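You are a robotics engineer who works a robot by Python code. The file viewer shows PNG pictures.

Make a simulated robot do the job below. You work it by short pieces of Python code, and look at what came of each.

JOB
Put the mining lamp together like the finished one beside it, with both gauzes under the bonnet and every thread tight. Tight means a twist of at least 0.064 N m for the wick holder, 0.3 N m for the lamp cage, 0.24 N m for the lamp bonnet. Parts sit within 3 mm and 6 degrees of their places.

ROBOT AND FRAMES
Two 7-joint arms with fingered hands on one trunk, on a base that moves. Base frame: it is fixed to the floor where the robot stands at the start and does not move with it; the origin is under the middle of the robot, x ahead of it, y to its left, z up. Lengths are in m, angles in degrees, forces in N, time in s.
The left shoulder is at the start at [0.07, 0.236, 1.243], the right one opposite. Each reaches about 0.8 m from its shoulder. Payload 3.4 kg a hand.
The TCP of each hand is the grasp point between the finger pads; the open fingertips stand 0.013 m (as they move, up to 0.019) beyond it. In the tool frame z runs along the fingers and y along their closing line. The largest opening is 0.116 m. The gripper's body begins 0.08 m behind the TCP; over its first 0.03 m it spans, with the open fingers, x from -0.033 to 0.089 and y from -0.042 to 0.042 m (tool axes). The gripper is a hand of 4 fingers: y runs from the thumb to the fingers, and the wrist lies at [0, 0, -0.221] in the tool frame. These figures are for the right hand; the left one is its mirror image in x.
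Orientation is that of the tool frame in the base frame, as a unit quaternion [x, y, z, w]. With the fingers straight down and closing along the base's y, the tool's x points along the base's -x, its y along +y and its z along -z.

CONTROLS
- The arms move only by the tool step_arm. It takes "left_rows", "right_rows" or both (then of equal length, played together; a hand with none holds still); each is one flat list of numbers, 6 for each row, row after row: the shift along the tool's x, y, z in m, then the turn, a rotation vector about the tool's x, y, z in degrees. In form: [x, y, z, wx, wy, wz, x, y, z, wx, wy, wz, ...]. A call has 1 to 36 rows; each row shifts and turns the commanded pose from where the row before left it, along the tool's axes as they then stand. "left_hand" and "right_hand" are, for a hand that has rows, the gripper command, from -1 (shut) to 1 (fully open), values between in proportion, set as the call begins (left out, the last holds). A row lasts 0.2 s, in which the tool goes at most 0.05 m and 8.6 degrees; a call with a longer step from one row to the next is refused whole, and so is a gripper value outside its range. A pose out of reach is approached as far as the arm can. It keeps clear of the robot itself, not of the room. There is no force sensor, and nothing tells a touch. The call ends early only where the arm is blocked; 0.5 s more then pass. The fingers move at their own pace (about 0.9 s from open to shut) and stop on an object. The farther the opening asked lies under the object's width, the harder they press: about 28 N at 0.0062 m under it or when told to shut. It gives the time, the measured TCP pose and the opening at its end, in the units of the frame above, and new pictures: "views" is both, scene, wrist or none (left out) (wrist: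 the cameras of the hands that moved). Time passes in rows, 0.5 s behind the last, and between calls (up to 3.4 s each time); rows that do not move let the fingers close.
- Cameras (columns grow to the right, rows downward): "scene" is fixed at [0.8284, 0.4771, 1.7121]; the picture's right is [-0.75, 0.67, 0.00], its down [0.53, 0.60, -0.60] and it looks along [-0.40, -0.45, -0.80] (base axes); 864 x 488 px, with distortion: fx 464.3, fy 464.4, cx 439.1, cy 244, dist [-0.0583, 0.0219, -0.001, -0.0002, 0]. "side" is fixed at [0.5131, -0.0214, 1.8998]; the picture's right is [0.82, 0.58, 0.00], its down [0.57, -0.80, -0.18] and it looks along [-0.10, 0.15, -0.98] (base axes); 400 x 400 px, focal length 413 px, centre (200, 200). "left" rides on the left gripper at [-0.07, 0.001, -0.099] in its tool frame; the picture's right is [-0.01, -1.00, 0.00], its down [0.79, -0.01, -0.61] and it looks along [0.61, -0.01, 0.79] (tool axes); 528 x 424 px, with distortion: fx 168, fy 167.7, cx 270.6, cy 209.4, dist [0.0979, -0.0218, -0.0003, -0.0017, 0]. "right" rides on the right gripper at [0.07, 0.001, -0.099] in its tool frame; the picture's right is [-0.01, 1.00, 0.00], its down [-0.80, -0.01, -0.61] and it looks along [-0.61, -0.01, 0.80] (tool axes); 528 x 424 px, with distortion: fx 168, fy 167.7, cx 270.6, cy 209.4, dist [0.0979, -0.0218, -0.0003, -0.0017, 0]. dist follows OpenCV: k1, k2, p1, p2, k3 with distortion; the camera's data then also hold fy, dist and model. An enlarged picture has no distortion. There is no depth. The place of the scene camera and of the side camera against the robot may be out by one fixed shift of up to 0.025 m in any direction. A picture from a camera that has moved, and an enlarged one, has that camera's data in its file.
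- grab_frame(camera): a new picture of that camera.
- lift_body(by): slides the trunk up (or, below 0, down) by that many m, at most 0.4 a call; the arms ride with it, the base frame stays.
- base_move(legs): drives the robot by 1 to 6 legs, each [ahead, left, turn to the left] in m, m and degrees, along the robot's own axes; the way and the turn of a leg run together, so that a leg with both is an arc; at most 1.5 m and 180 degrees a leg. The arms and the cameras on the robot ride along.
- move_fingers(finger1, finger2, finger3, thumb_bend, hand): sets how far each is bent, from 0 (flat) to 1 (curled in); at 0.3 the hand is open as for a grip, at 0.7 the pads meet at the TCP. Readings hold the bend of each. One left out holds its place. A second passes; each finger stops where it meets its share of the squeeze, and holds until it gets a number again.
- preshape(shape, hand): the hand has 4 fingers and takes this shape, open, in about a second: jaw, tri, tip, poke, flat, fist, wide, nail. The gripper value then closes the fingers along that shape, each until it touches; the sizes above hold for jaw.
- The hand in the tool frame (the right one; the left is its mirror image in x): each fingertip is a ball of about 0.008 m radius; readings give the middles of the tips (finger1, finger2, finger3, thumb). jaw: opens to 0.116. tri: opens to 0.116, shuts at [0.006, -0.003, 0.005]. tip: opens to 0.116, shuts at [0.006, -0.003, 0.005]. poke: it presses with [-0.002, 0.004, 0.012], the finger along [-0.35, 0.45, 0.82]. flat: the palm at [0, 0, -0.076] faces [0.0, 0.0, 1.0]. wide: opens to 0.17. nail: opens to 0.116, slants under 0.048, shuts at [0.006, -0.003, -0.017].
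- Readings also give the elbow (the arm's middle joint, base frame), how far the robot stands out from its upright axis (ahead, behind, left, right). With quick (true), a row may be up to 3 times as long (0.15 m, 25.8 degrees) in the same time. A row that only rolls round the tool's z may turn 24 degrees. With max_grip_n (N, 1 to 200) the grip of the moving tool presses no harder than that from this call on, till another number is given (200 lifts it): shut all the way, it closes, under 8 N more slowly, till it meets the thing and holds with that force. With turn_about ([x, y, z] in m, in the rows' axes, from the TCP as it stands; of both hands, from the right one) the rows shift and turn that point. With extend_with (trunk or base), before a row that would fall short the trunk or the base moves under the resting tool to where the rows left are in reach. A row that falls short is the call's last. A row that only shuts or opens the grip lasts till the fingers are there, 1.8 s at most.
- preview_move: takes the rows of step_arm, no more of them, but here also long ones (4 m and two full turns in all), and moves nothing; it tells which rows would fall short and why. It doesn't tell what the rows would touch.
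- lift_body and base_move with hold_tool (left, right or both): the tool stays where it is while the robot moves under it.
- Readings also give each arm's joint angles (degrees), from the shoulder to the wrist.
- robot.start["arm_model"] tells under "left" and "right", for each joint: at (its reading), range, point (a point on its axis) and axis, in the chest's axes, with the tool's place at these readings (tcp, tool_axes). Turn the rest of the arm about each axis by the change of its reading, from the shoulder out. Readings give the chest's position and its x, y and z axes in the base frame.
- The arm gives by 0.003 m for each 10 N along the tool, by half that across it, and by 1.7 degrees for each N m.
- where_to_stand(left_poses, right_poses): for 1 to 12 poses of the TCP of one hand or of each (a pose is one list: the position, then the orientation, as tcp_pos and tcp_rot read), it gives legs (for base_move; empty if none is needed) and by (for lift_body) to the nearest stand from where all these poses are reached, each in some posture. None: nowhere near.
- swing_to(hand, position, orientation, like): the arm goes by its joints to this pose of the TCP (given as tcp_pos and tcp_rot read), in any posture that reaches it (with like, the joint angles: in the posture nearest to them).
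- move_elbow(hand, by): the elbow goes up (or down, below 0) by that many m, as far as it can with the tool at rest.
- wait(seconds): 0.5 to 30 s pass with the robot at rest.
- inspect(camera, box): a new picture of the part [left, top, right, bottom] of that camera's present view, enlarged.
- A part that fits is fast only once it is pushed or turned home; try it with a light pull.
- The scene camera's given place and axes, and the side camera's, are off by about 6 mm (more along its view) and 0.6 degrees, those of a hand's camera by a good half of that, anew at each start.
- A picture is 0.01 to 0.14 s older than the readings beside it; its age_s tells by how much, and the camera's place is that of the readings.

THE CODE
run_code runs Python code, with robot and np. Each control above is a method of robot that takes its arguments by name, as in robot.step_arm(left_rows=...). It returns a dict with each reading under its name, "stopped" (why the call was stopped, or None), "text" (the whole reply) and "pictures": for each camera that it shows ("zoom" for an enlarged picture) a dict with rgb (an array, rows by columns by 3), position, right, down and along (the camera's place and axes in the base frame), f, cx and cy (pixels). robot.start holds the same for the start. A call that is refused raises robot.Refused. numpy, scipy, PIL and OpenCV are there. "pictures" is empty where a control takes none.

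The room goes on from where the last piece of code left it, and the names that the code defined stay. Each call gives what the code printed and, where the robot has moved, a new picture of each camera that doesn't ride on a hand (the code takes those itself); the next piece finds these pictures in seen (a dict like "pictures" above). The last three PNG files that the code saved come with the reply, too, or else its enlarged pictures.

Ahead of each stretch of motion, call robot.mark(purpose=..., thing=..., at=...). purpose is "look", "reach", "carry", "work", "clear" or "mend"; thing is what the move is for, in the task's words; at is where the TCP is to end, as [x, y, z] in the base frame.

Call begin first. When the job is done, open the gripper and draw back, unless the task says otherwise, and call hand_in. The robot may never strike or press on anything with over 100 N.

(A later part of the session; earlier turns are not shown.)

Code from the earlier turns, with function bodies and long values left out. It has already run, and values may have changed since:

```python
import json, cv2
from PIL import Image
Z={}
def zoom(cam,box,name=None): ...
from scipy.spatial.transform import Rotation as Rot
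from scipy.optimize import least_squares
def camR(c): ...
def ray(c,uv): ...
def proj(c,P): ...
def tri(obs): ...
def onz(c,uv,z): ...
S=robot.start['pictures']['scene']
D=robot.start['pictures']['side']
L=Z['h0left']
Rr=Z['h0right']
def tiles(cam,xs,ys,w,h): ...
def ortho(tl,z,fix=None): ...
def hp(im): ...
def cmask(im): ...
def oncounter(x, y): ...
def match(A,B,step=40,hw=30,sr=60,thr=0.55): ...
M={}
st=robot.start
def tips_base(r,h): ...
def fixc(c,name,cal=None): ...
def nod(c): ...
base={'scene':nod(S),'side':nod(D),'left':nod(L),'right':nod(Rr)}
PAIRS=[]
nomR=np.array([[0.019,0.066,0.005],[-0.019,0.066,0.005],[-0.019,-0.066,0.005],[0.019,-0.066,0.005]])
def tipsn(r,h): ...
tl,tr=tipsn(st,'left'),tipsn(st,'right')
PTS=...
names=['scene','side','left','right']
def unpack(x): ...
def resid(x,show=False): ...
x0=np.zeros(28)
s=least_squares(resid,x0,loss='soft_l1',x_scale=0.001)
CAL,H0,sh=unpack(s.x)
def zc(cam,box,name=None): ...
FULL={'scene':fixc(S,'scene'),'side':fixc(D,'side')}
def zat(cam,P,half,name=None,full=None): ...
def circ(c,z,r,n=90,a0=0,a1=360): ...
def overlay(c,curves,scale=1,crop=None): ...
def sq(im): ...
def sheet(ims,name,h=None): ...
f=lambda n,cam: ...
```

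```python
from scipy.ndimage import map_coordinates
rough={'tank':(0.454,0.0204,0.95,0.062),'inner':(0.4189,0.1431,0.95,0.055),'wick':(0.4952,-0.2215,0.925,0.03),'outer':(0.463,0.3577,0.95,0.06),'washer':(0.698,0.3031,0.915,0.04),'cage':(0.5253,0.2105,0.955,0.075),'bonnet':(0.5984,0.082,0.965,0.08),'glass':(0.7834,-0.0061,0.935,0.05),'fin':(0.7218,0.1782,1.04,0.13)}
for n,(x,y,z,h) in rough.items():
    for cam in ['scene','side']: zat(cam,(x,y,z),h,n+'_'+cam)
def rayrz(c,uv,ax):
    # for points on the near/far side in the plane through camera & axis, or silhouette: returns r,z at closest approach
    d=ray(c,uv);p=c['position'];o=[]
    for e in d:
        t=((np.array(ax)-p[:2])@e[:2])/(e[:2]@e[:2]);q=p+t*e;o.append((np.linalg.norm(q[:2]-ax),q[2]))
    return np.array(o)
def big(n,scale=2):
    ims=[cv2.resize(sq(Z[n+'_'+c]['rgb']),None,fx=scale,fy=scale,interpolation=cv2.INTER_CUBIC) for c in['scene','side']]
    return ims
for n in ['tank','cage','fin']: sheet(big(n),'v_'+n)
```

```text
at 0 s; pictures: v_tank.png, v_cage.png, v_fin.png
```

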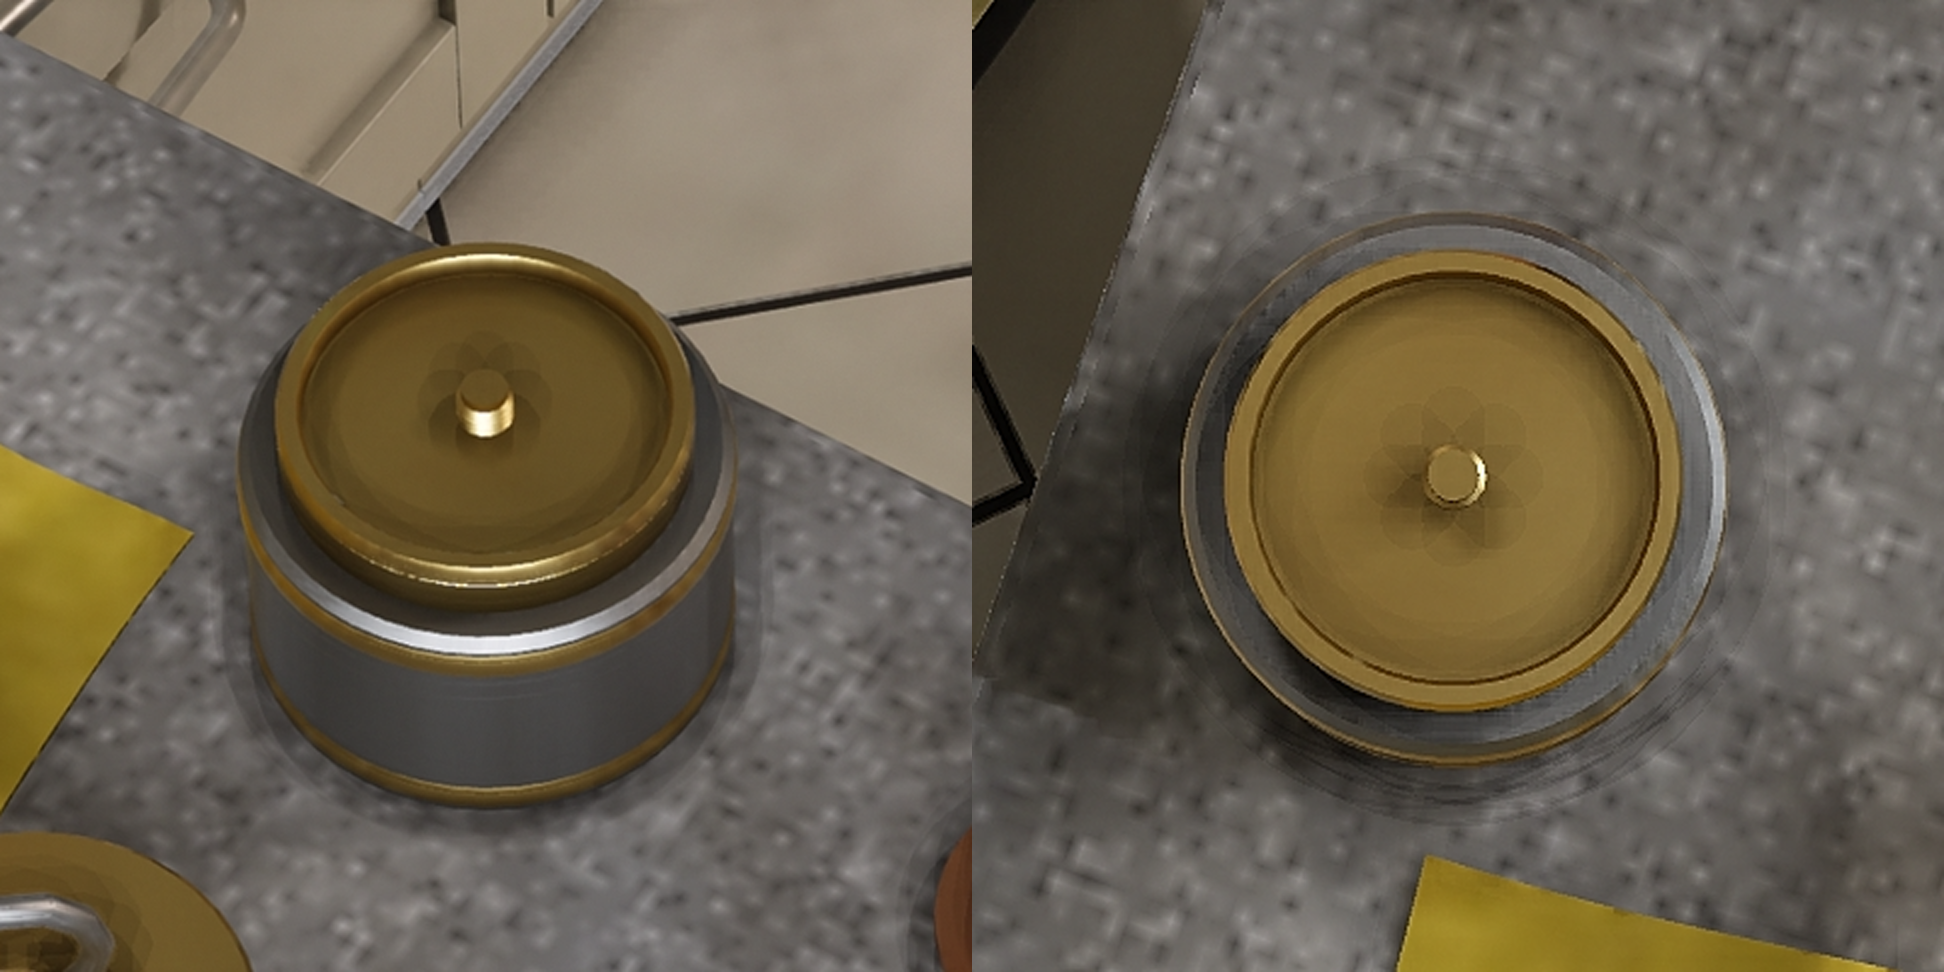

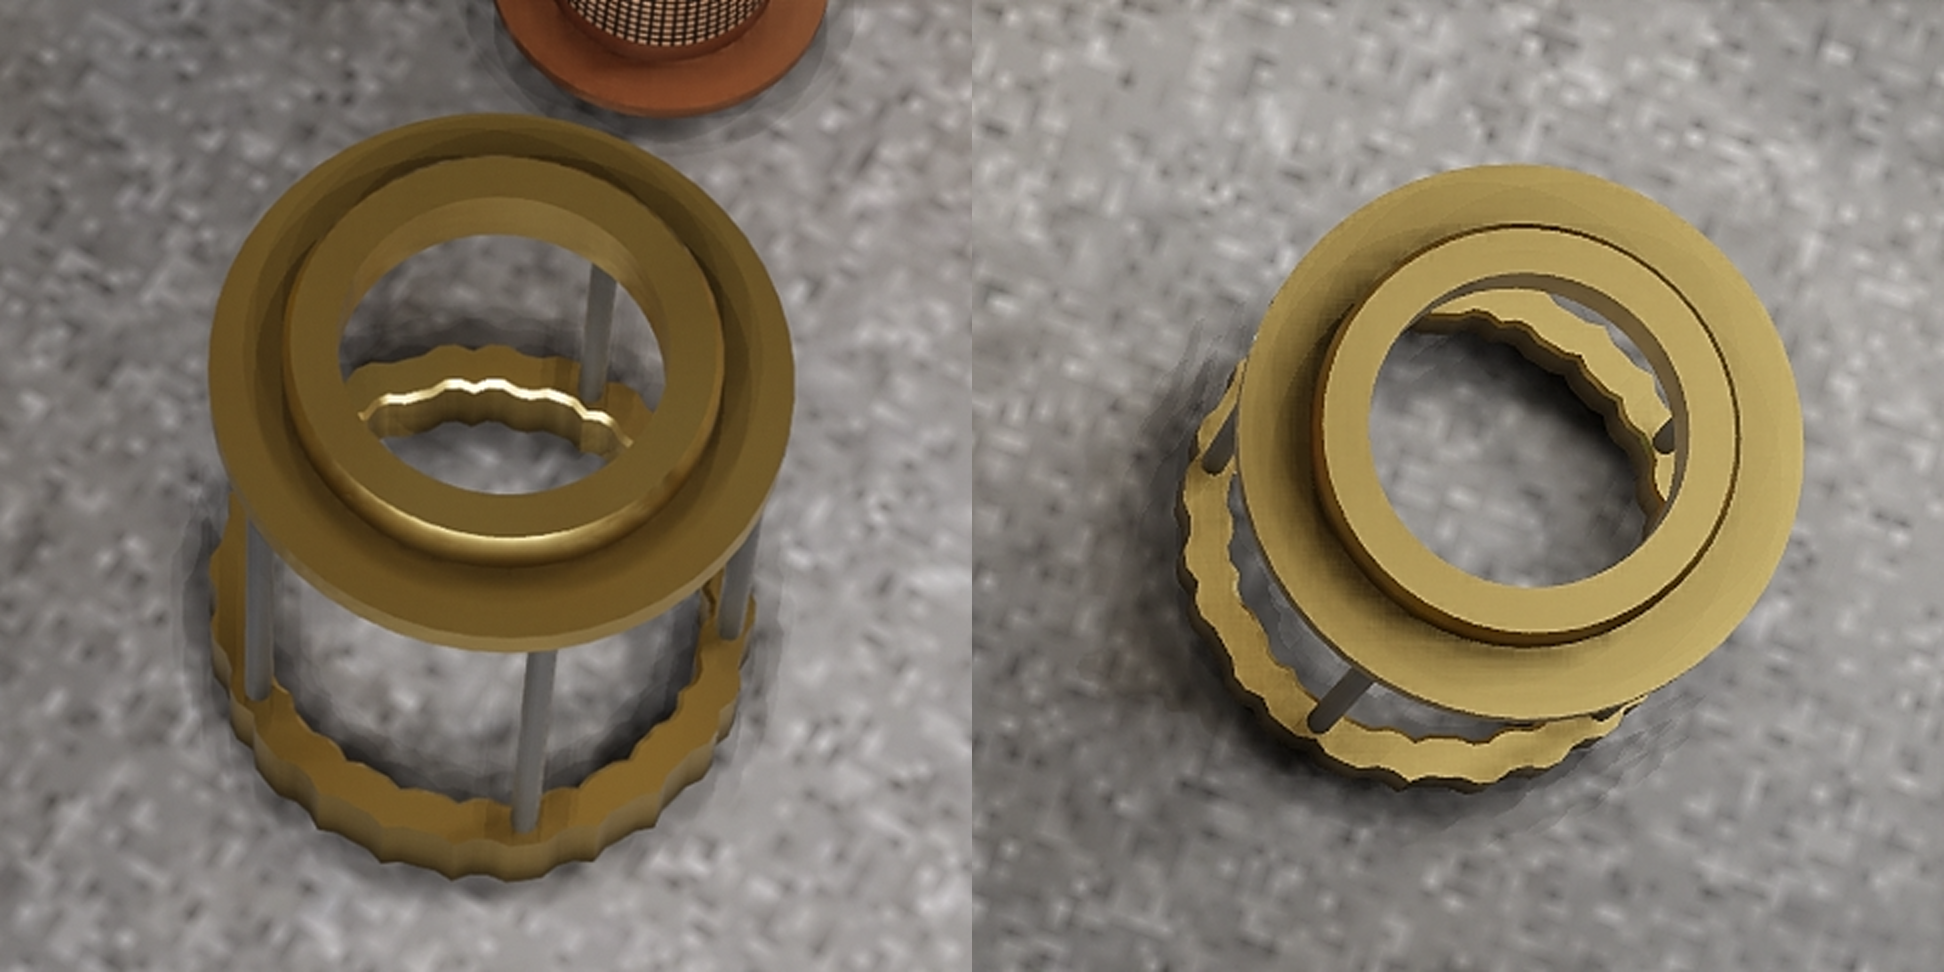

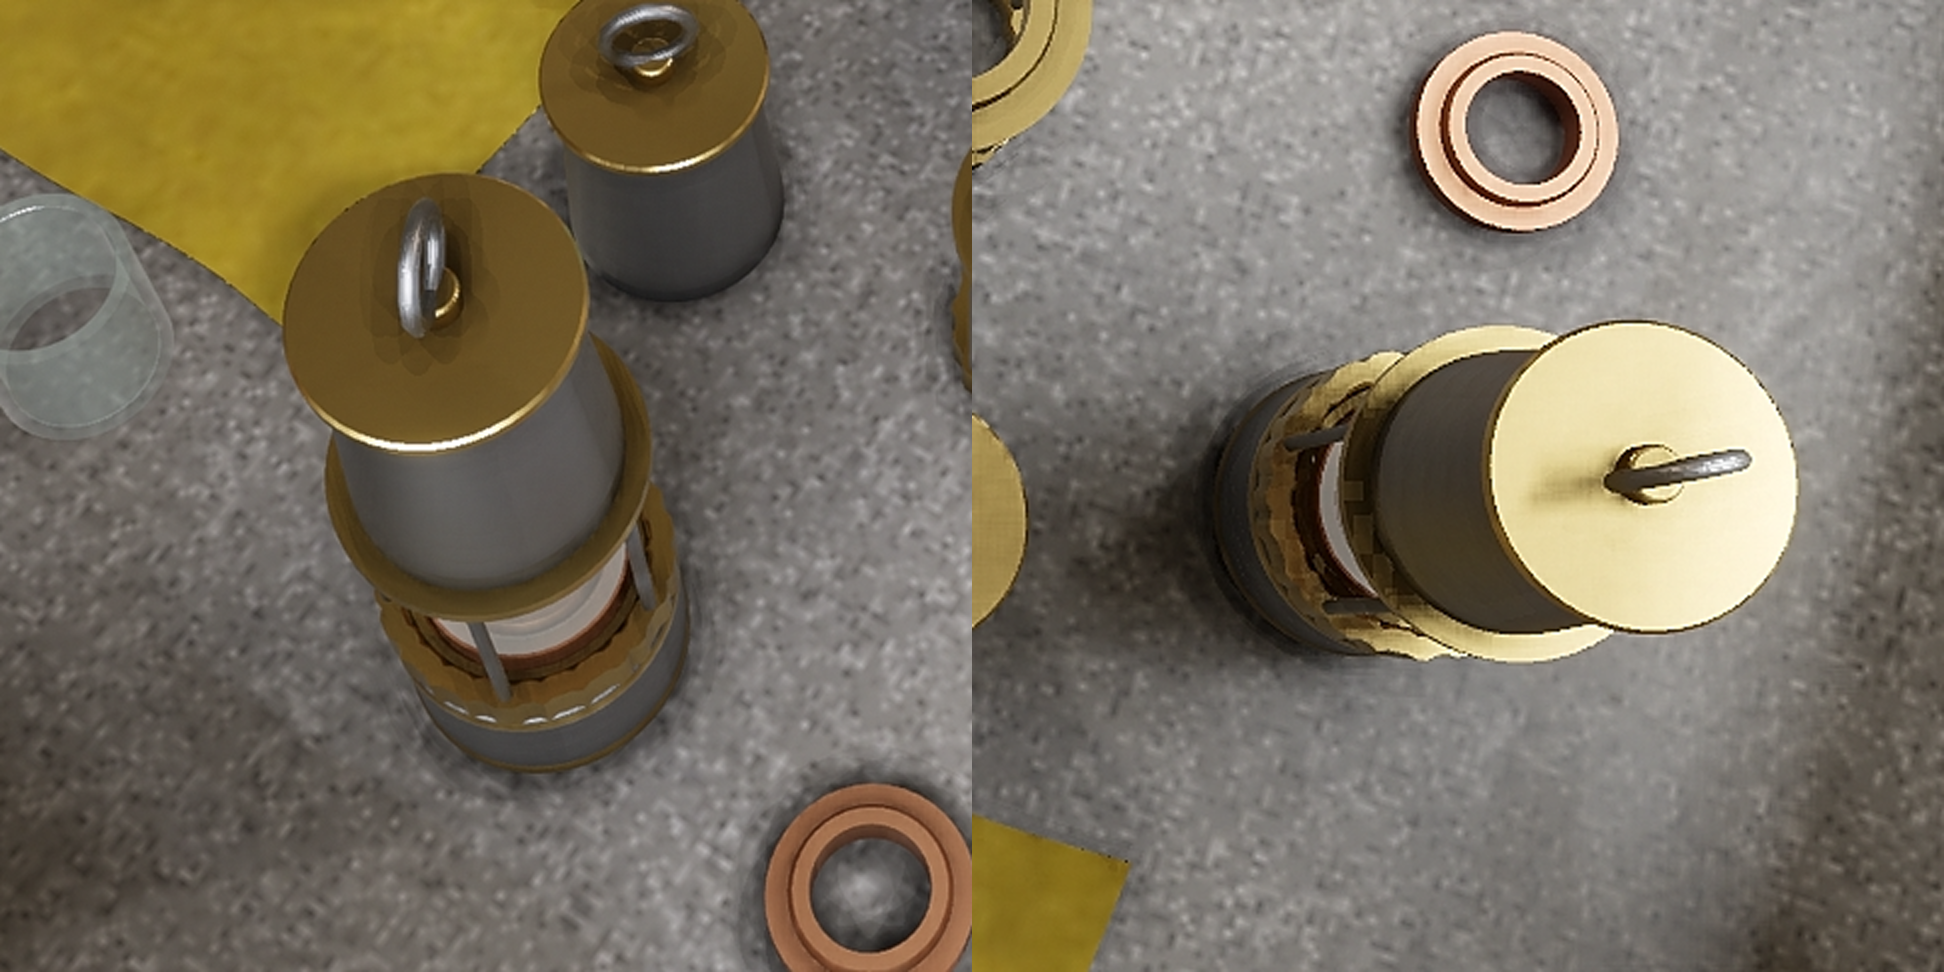

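```python
def shpts(n,pts):
    out=[]
    a,b=Z[n+'_scene'],Z[n+'_side'];Ha,Wa=a['rgb'].shape[:2];Hb,Wb=b['rgb'].shape[:2]
    for u,v in pts:
        if u<2*Ha: out.append((a,((u+.5)/2-.5+(Wa-Ha)//2,(v+.5)/2-.5)))
        else:
            s=2*Ha/Hb;out.append((b,((u-2*Ha+.5)/s-.5+max(0,(Wb-Hb)//2),(v+.5)/s-.5)))
    return out
def fitc(obs,x0,fix=None):
    x0=np.array(x0,float);free=[i for i in range(4) if not(fix and i in fix)]
    def full(x):
        y=x0.copy();y[free]=x;return y
    def rs(x):
        y=full(x);return [np.linalg.norm(onz(c,uv,y[2])[0,:2]-y[:2])-y[3] for c,uv in obs]
    s=least_squares(rs,x0[free],x_scale=1e-3);return full(s.x),round(float(np.abs(s.fun).max()*1e3),2)
def F(n,lab,pts,x0,fix=None):
    r=fitc(shpts(n,pts),x0,fix);print(n,lab,r);return r[0]
F('tank','rim inner top',[(300,410),(672,410),(485,254),(485,563),(1247,480),(1660,480),(1453,270),(1453,684)],[.454,.02,.97,.03])
F('tank','rim outer top',[(276,410),(695,410),(485,242),(485,583),(1226,480),(1681,480),(1453,250),(1453,709)],[.454,.02,.97,.03])
F('tank','band top',[(237,470),(738,470),(485,657),(1181,488),(1728,488),(1453,211),(1453,764)],[.454,.02,.95,.04])
F('tank','bottom',[(485,808),(300,727),(680,727)],[.454,.0204,.909,.0415],fix=[0,1,3])
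F('tank','neck base',[(485,610),(360,577),(610,577)],[.454,.0204,.96,.0345],fix=[0,1,3])
F('tank','floor',[(485,277),(400,294)],[.454,.0204,.96,.031],fix=[0,1,3])
F('tank','stud base',[(485,437)],[.454,.0204,.96,.0048],fix=[0,1,3])
F('tank','stud top',[(461,388),(507,388),(484,368),(484,408),(1429,474),(1476,474),(1453,450),(1453,498)],[.454,.0204,.97,.004])
F('cage','plate top',[(209,375),(794,375),(505,113),(505,637),(1241,440),(1803,440),(1523,164),(1523,716)],[.525,.21,.99,.04])
F('cage','boss top',[(290,345),(716,345),(505,156),(505,537),(1326,430),(1735,430),(1530,227),(1530,632)],[.525,.21,.99,.03])
F('cage','hole top',[(337,345),(669,345),(505,197),(505,494),(1370,430),(1688,430),(1530,272),(1530,588)],[.525,.21,.99,.03])
F('cage','hole bottom',[(505,234)],[.5253,.2105,.99,.0235],fix=[0,1,3])
F('cage','plate bottom',[(505,652)],[.5253,.2105,.99,.0425],fix=[0,1,3])
F('cage','ring top outer',[(480,848),(320,797),(655,798),(1183,500),(1440,780),(1230,670),(211,570)],[.5253,.2105,.92,.0425],fix=[0,1])
F('cage','ring bottom outer',[(480,880),(320,828),(655,826)],[.5253,.2105,.909,.043],fix=[0,1,3])
F('cage','ring top inner',[(480,799),(330,752),(640,752),(490,380),(1232,500),(1440,740),(1580,355)],[.5253,.2105,.92,.036],fix=[0,1])
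F('fin','cap top',[(284,315),(584,300),(440,174),(430,442),(1492,478),(1796,478),(1640,322),(1640,630)],[.72,.178,1.14,.035])
F('fin','plate top',[(326,485),(652,460),(490,612),(1505,326),(1520,660),(1345,490)],[.72,.178,1.04,.042])
for n in ['wick','inner','outer']: sheet(big(n),'v_'+n)
```

```text
tank rim inner top (array([0.4537, 0.0206, 0.972 , 0.0325]), 0.9)
tank rim outer top (array([0.4538, 0.0204, 0.971 , 0.0361]), 0.79)
tank band top (array([0.4538, 0.0203, 0.9586, 0.0436]), 0.68)
tank bottom (array([0.454 , 0.0204, 0.9095, 0.0415]), 0.28)
tank neck base (array([0.454 , 0.0204, 0.9597, 0.0345]), 0.54)
tank floor (array([0.454 , 0.0204, 0.9688, 0.031 ]), 0.04)
tank stud base (array([0.454 , 0.0204, 0.9568, 0.0048]), 0.0)
tank stud top (array([0.4537, 0.0204, 0.9768, 0.0039]), 0.43)
cage plate top (array([0.527 , 0.2122, 0.9985, 0.0438]), 0.25)
cage boss top (array([0.5271, 0.2122, 1.0062, 0.0318]), 0.33)
cage hole top (array([0.527 , 0.2121, 1.0057, 0.0248]), 0.35)
cage hole bottom (array([0.5253, 0.2105, 0.9926, 0.0235]), 0.0)
cage plate bottom (array([0.5253, 0.2105, 0.9853, 0.0425]), 0.0)
cage ring top outer (array([0.5253, 0.2105, 0.9136, 0.0423]), 1.88)
cage ring bottom outer (array([0.5253, 0.2105, 0.9016, 0.043 ]), 0.71)
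cage ring top inner (array([0.5253, 0.2105, 0.9207, 0.0371]), 3.71)
fin cap top (array([0.7216, 0.1762, 1.1433, 0.036 ]), 0.38)
fin plate top (array([0.7213, 0.1764, 1.0516, 0.0438]), 0.59)
at 0 s; pictures: v_wick.png, v_inner.png, v_outer.png
```

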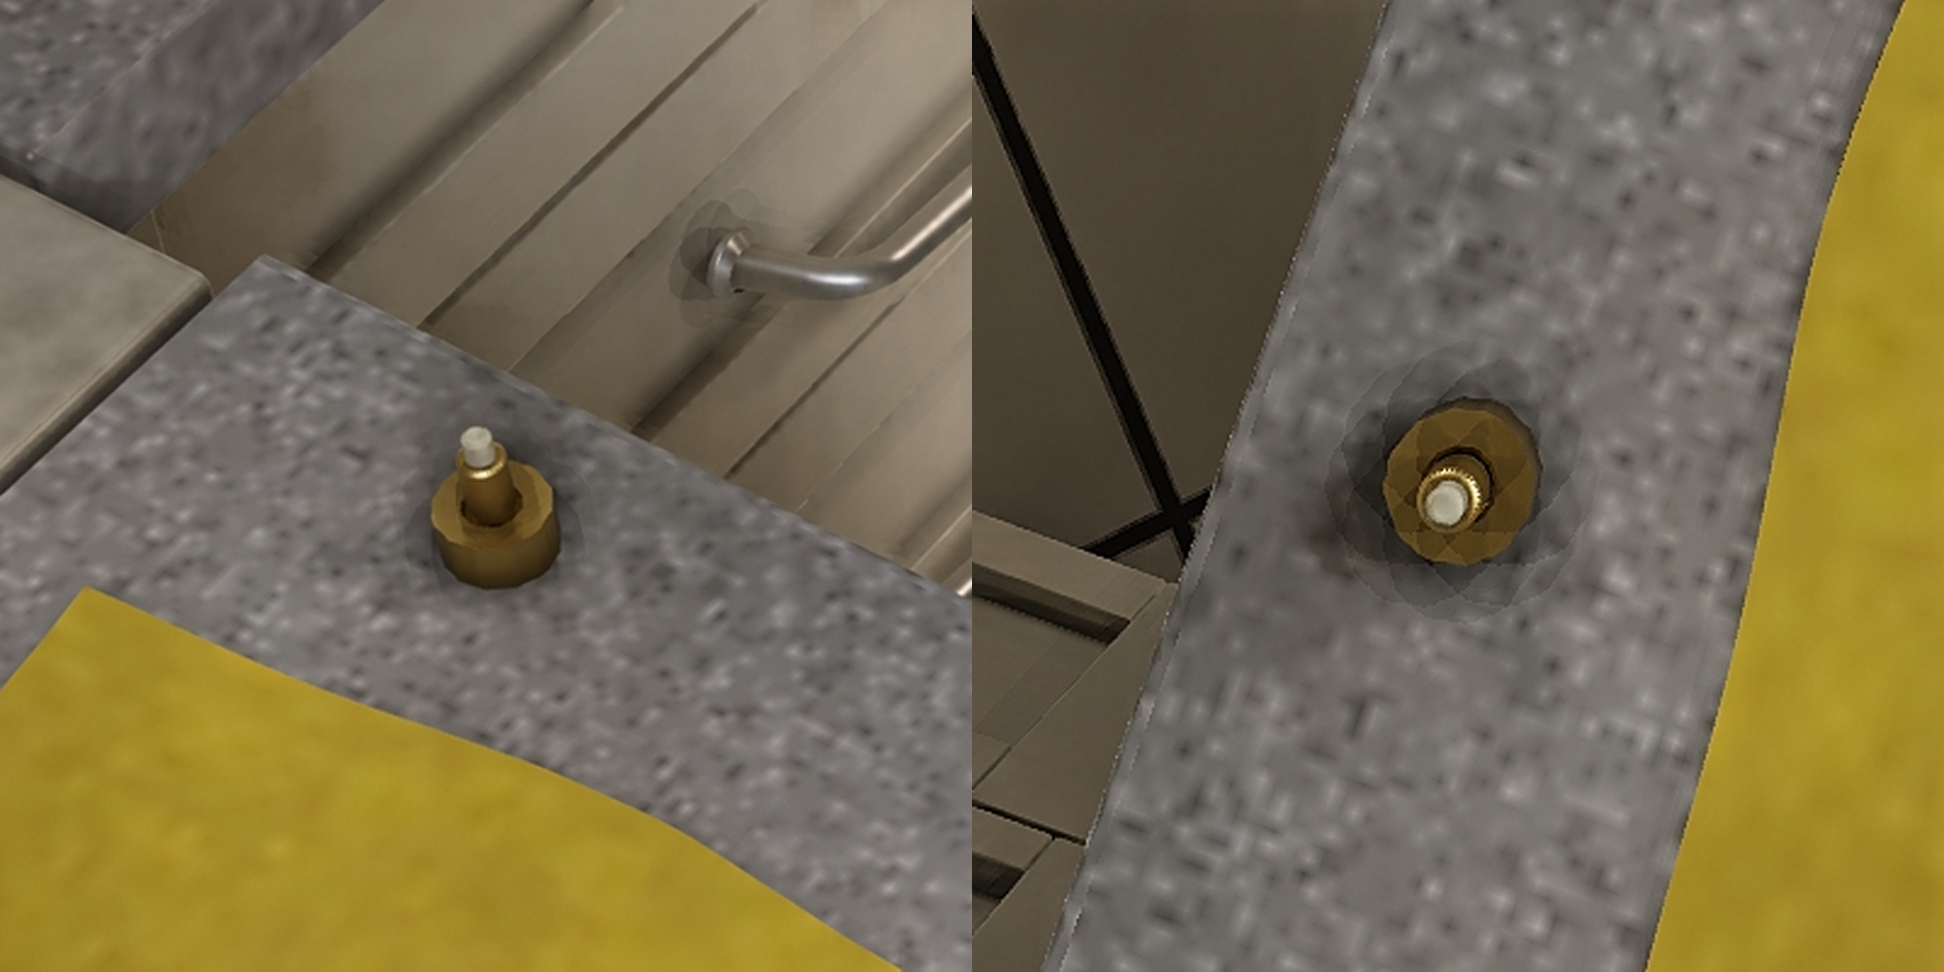

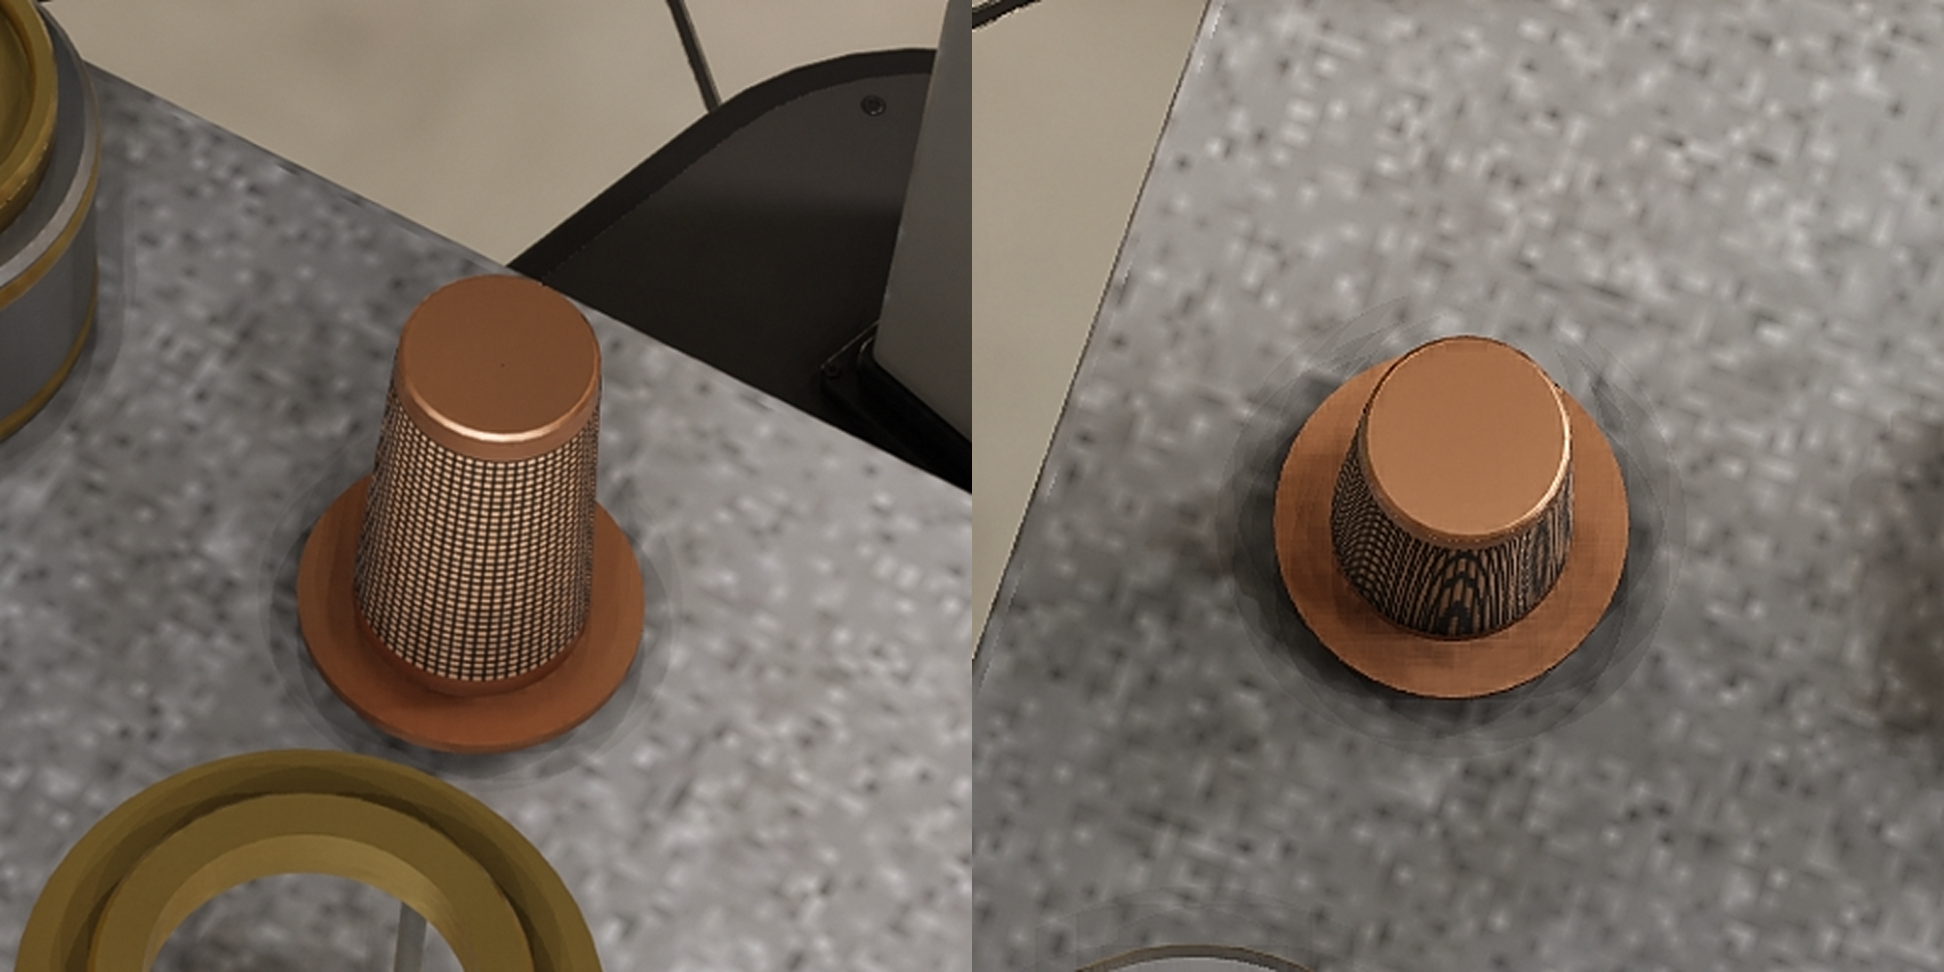

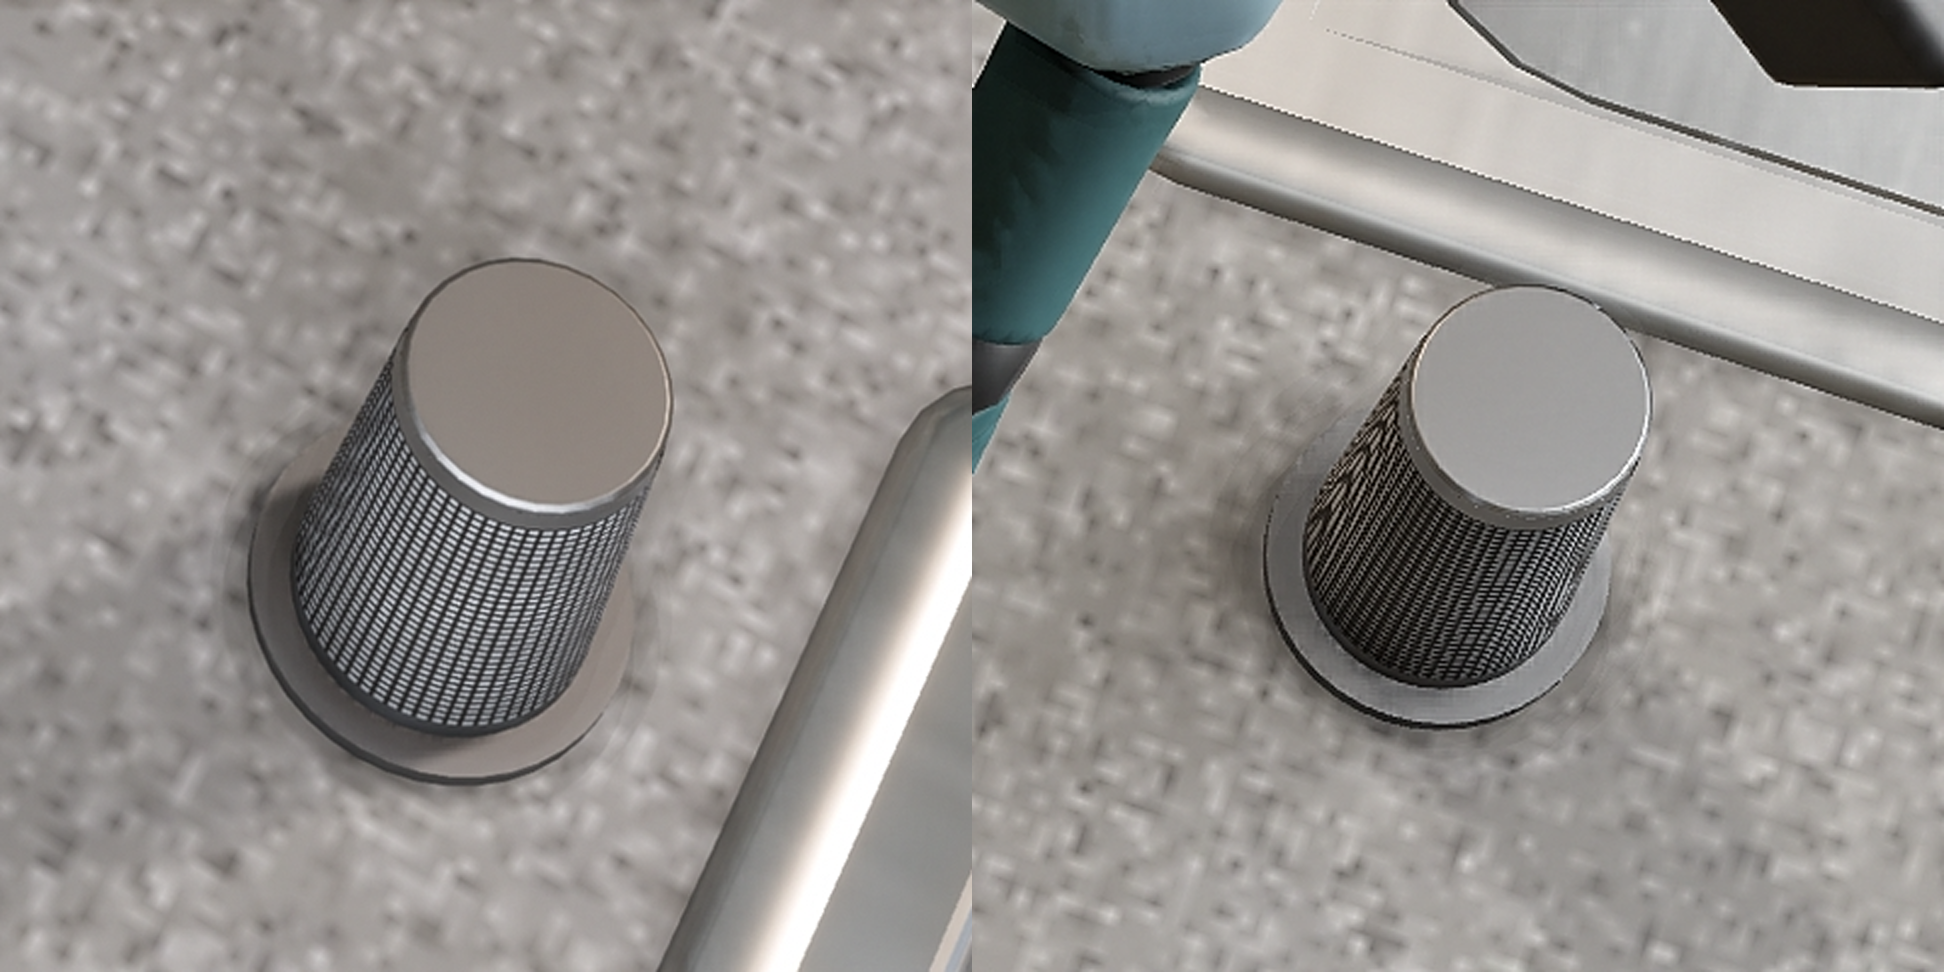

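```python
w=F('wick','body top',[(432,515),(554,503),(493,557),(515,461),(1384,487),(1535,487),(1460,410),(1460,564)],[.495,-.2215,.92,.012])
F('wick','body bottom',[(497,588),(560,540),(455,573),(1470,398),(1541,465)],[w[0],w[1],.909,w[3]],fix=[0,1,3])
F('wick','tube',[(456,460),(507,460),(482,481),(1418,498),(1482,498),(1450,466),(1450,531)],[.495,-.2215,.93,.005])
F('wick','wick top',[(461,439),(492,439),(476,426),(476,451),(1425,503),(1466,503),(1446,482),(1446,526)],[.495,-.2215,.94,.003])
a=F('inner','top',[(403,353),(597,353),(500,276),(497,432),(1367,433),(1565,433),(1466,338),(1466,530)],[.419,.143,.988,.015])
b=F('inner','flange',[(298,595),(645,605),(470,744),(1274,522),(1630,522),(1452,696),(1325,398)],[.419,.143,.912,.027])
F('inner','base',[(355,595),(590,612),(470,697),(1331,522),(1574,522),(1452,640)],[b[0],b[1],b[2],.019],fix=[0,1,2])
a=F('outer','top',[(409,368),(667,400),(525,261),(555,503),(1412,397),(1647,400),(1528,287),(1535,510)],[.463,.357,.99,.015])
b=F('outer','flange',[(253,585),(465,778),(633,620),(330,730),(1268,550),(1445,720),(1610,590),(1320,670)],[.463,.357,.912,.027])
F('outer','base',[(291,580),(465,737),(1303,550),(1445,687)],[b[0],b[1],b[2],.019],fix=[0,1,2])
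c0=[.527,.2122]
F('cage','hole bottom',[(505,234)],c0+[.99,.0248],fix=[0,1,3])
F('cage','plate bottom',[(505,652)],c0+[.99,.0438],fix=[0,1,3])
F('cage','ring top outer',[(480,848),(320,797),(655,798),(1183,500),(1440,780),(1230,670),(211,570)],c0+[.92,.0425],fix=[0,1])
F('cage','ring bottom outer',[(480,880),(320,828),(655,826)],c0+[.909,.044],fix=[0,1,3])
F('cage','ring top inner',[(480,799),(330,752),(640,752),(490,380),(1232,500),(1440,740),(1580,355)],c0+[.92,.036],fix=[0,1])
for n in ['washer','glass','bonnet']: sheet(big(n),'v_'+n)
```

```text
wick body top (array([ 0.4951, -0.2223,  0.9193,  0.0122]), 0.98)
wick body bottom (array([ 0.4951, -0.2223,  0.9099,  0.0122]), 0.67)
wick tube (array([ 0.4953, -0.2221,  0.9328,  0.005 ]), 0.32)
wick wick top (array([ 0.4952, -0.2217,  0.94  ,  0.0032]), 0.47)
inner top (array([0.4189, 0.1434, 0.9896, 0.0155]), 0.24)
inner flange (array([0.419 , 0.1434, 0.9167, 0.0301]), 0.3)
inner base (array([0.419 , 0.1434, 0.9167, 0.0206]), 0.64)
outer top (array([0.4651, 0.359 , 0.9933, 0.0188]), 0.37)
outer flange (array([0.4652, 0.3595, 0.9132, 0.03  ]), 0.24)
outer base (array([0.4652, 0.3595, 0.9132, 0.0238]), 0.35)
cage hole bottom (array([0.527 , 0.2122, 0.9946, 0.0248]), 0.0)
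cage plate bottom (array([0.527 , 0.2122, 0.9932, 0.0438]), 0.0)
cage ring top outer (array([0.527 , 0.2122, 0.9216, 0.0438]), 0.38)
cage ring bottom outer (array([0.527 , 0.2122, 0.9102, 0.044 ]), 0.35)
cage ring top inner (array([0.527 , 0.2122, 0.924 , 0.037 ]), 0.92)
at 0 s; pictures: v_washer.png, v_glass.png, v_bonnet.png
```

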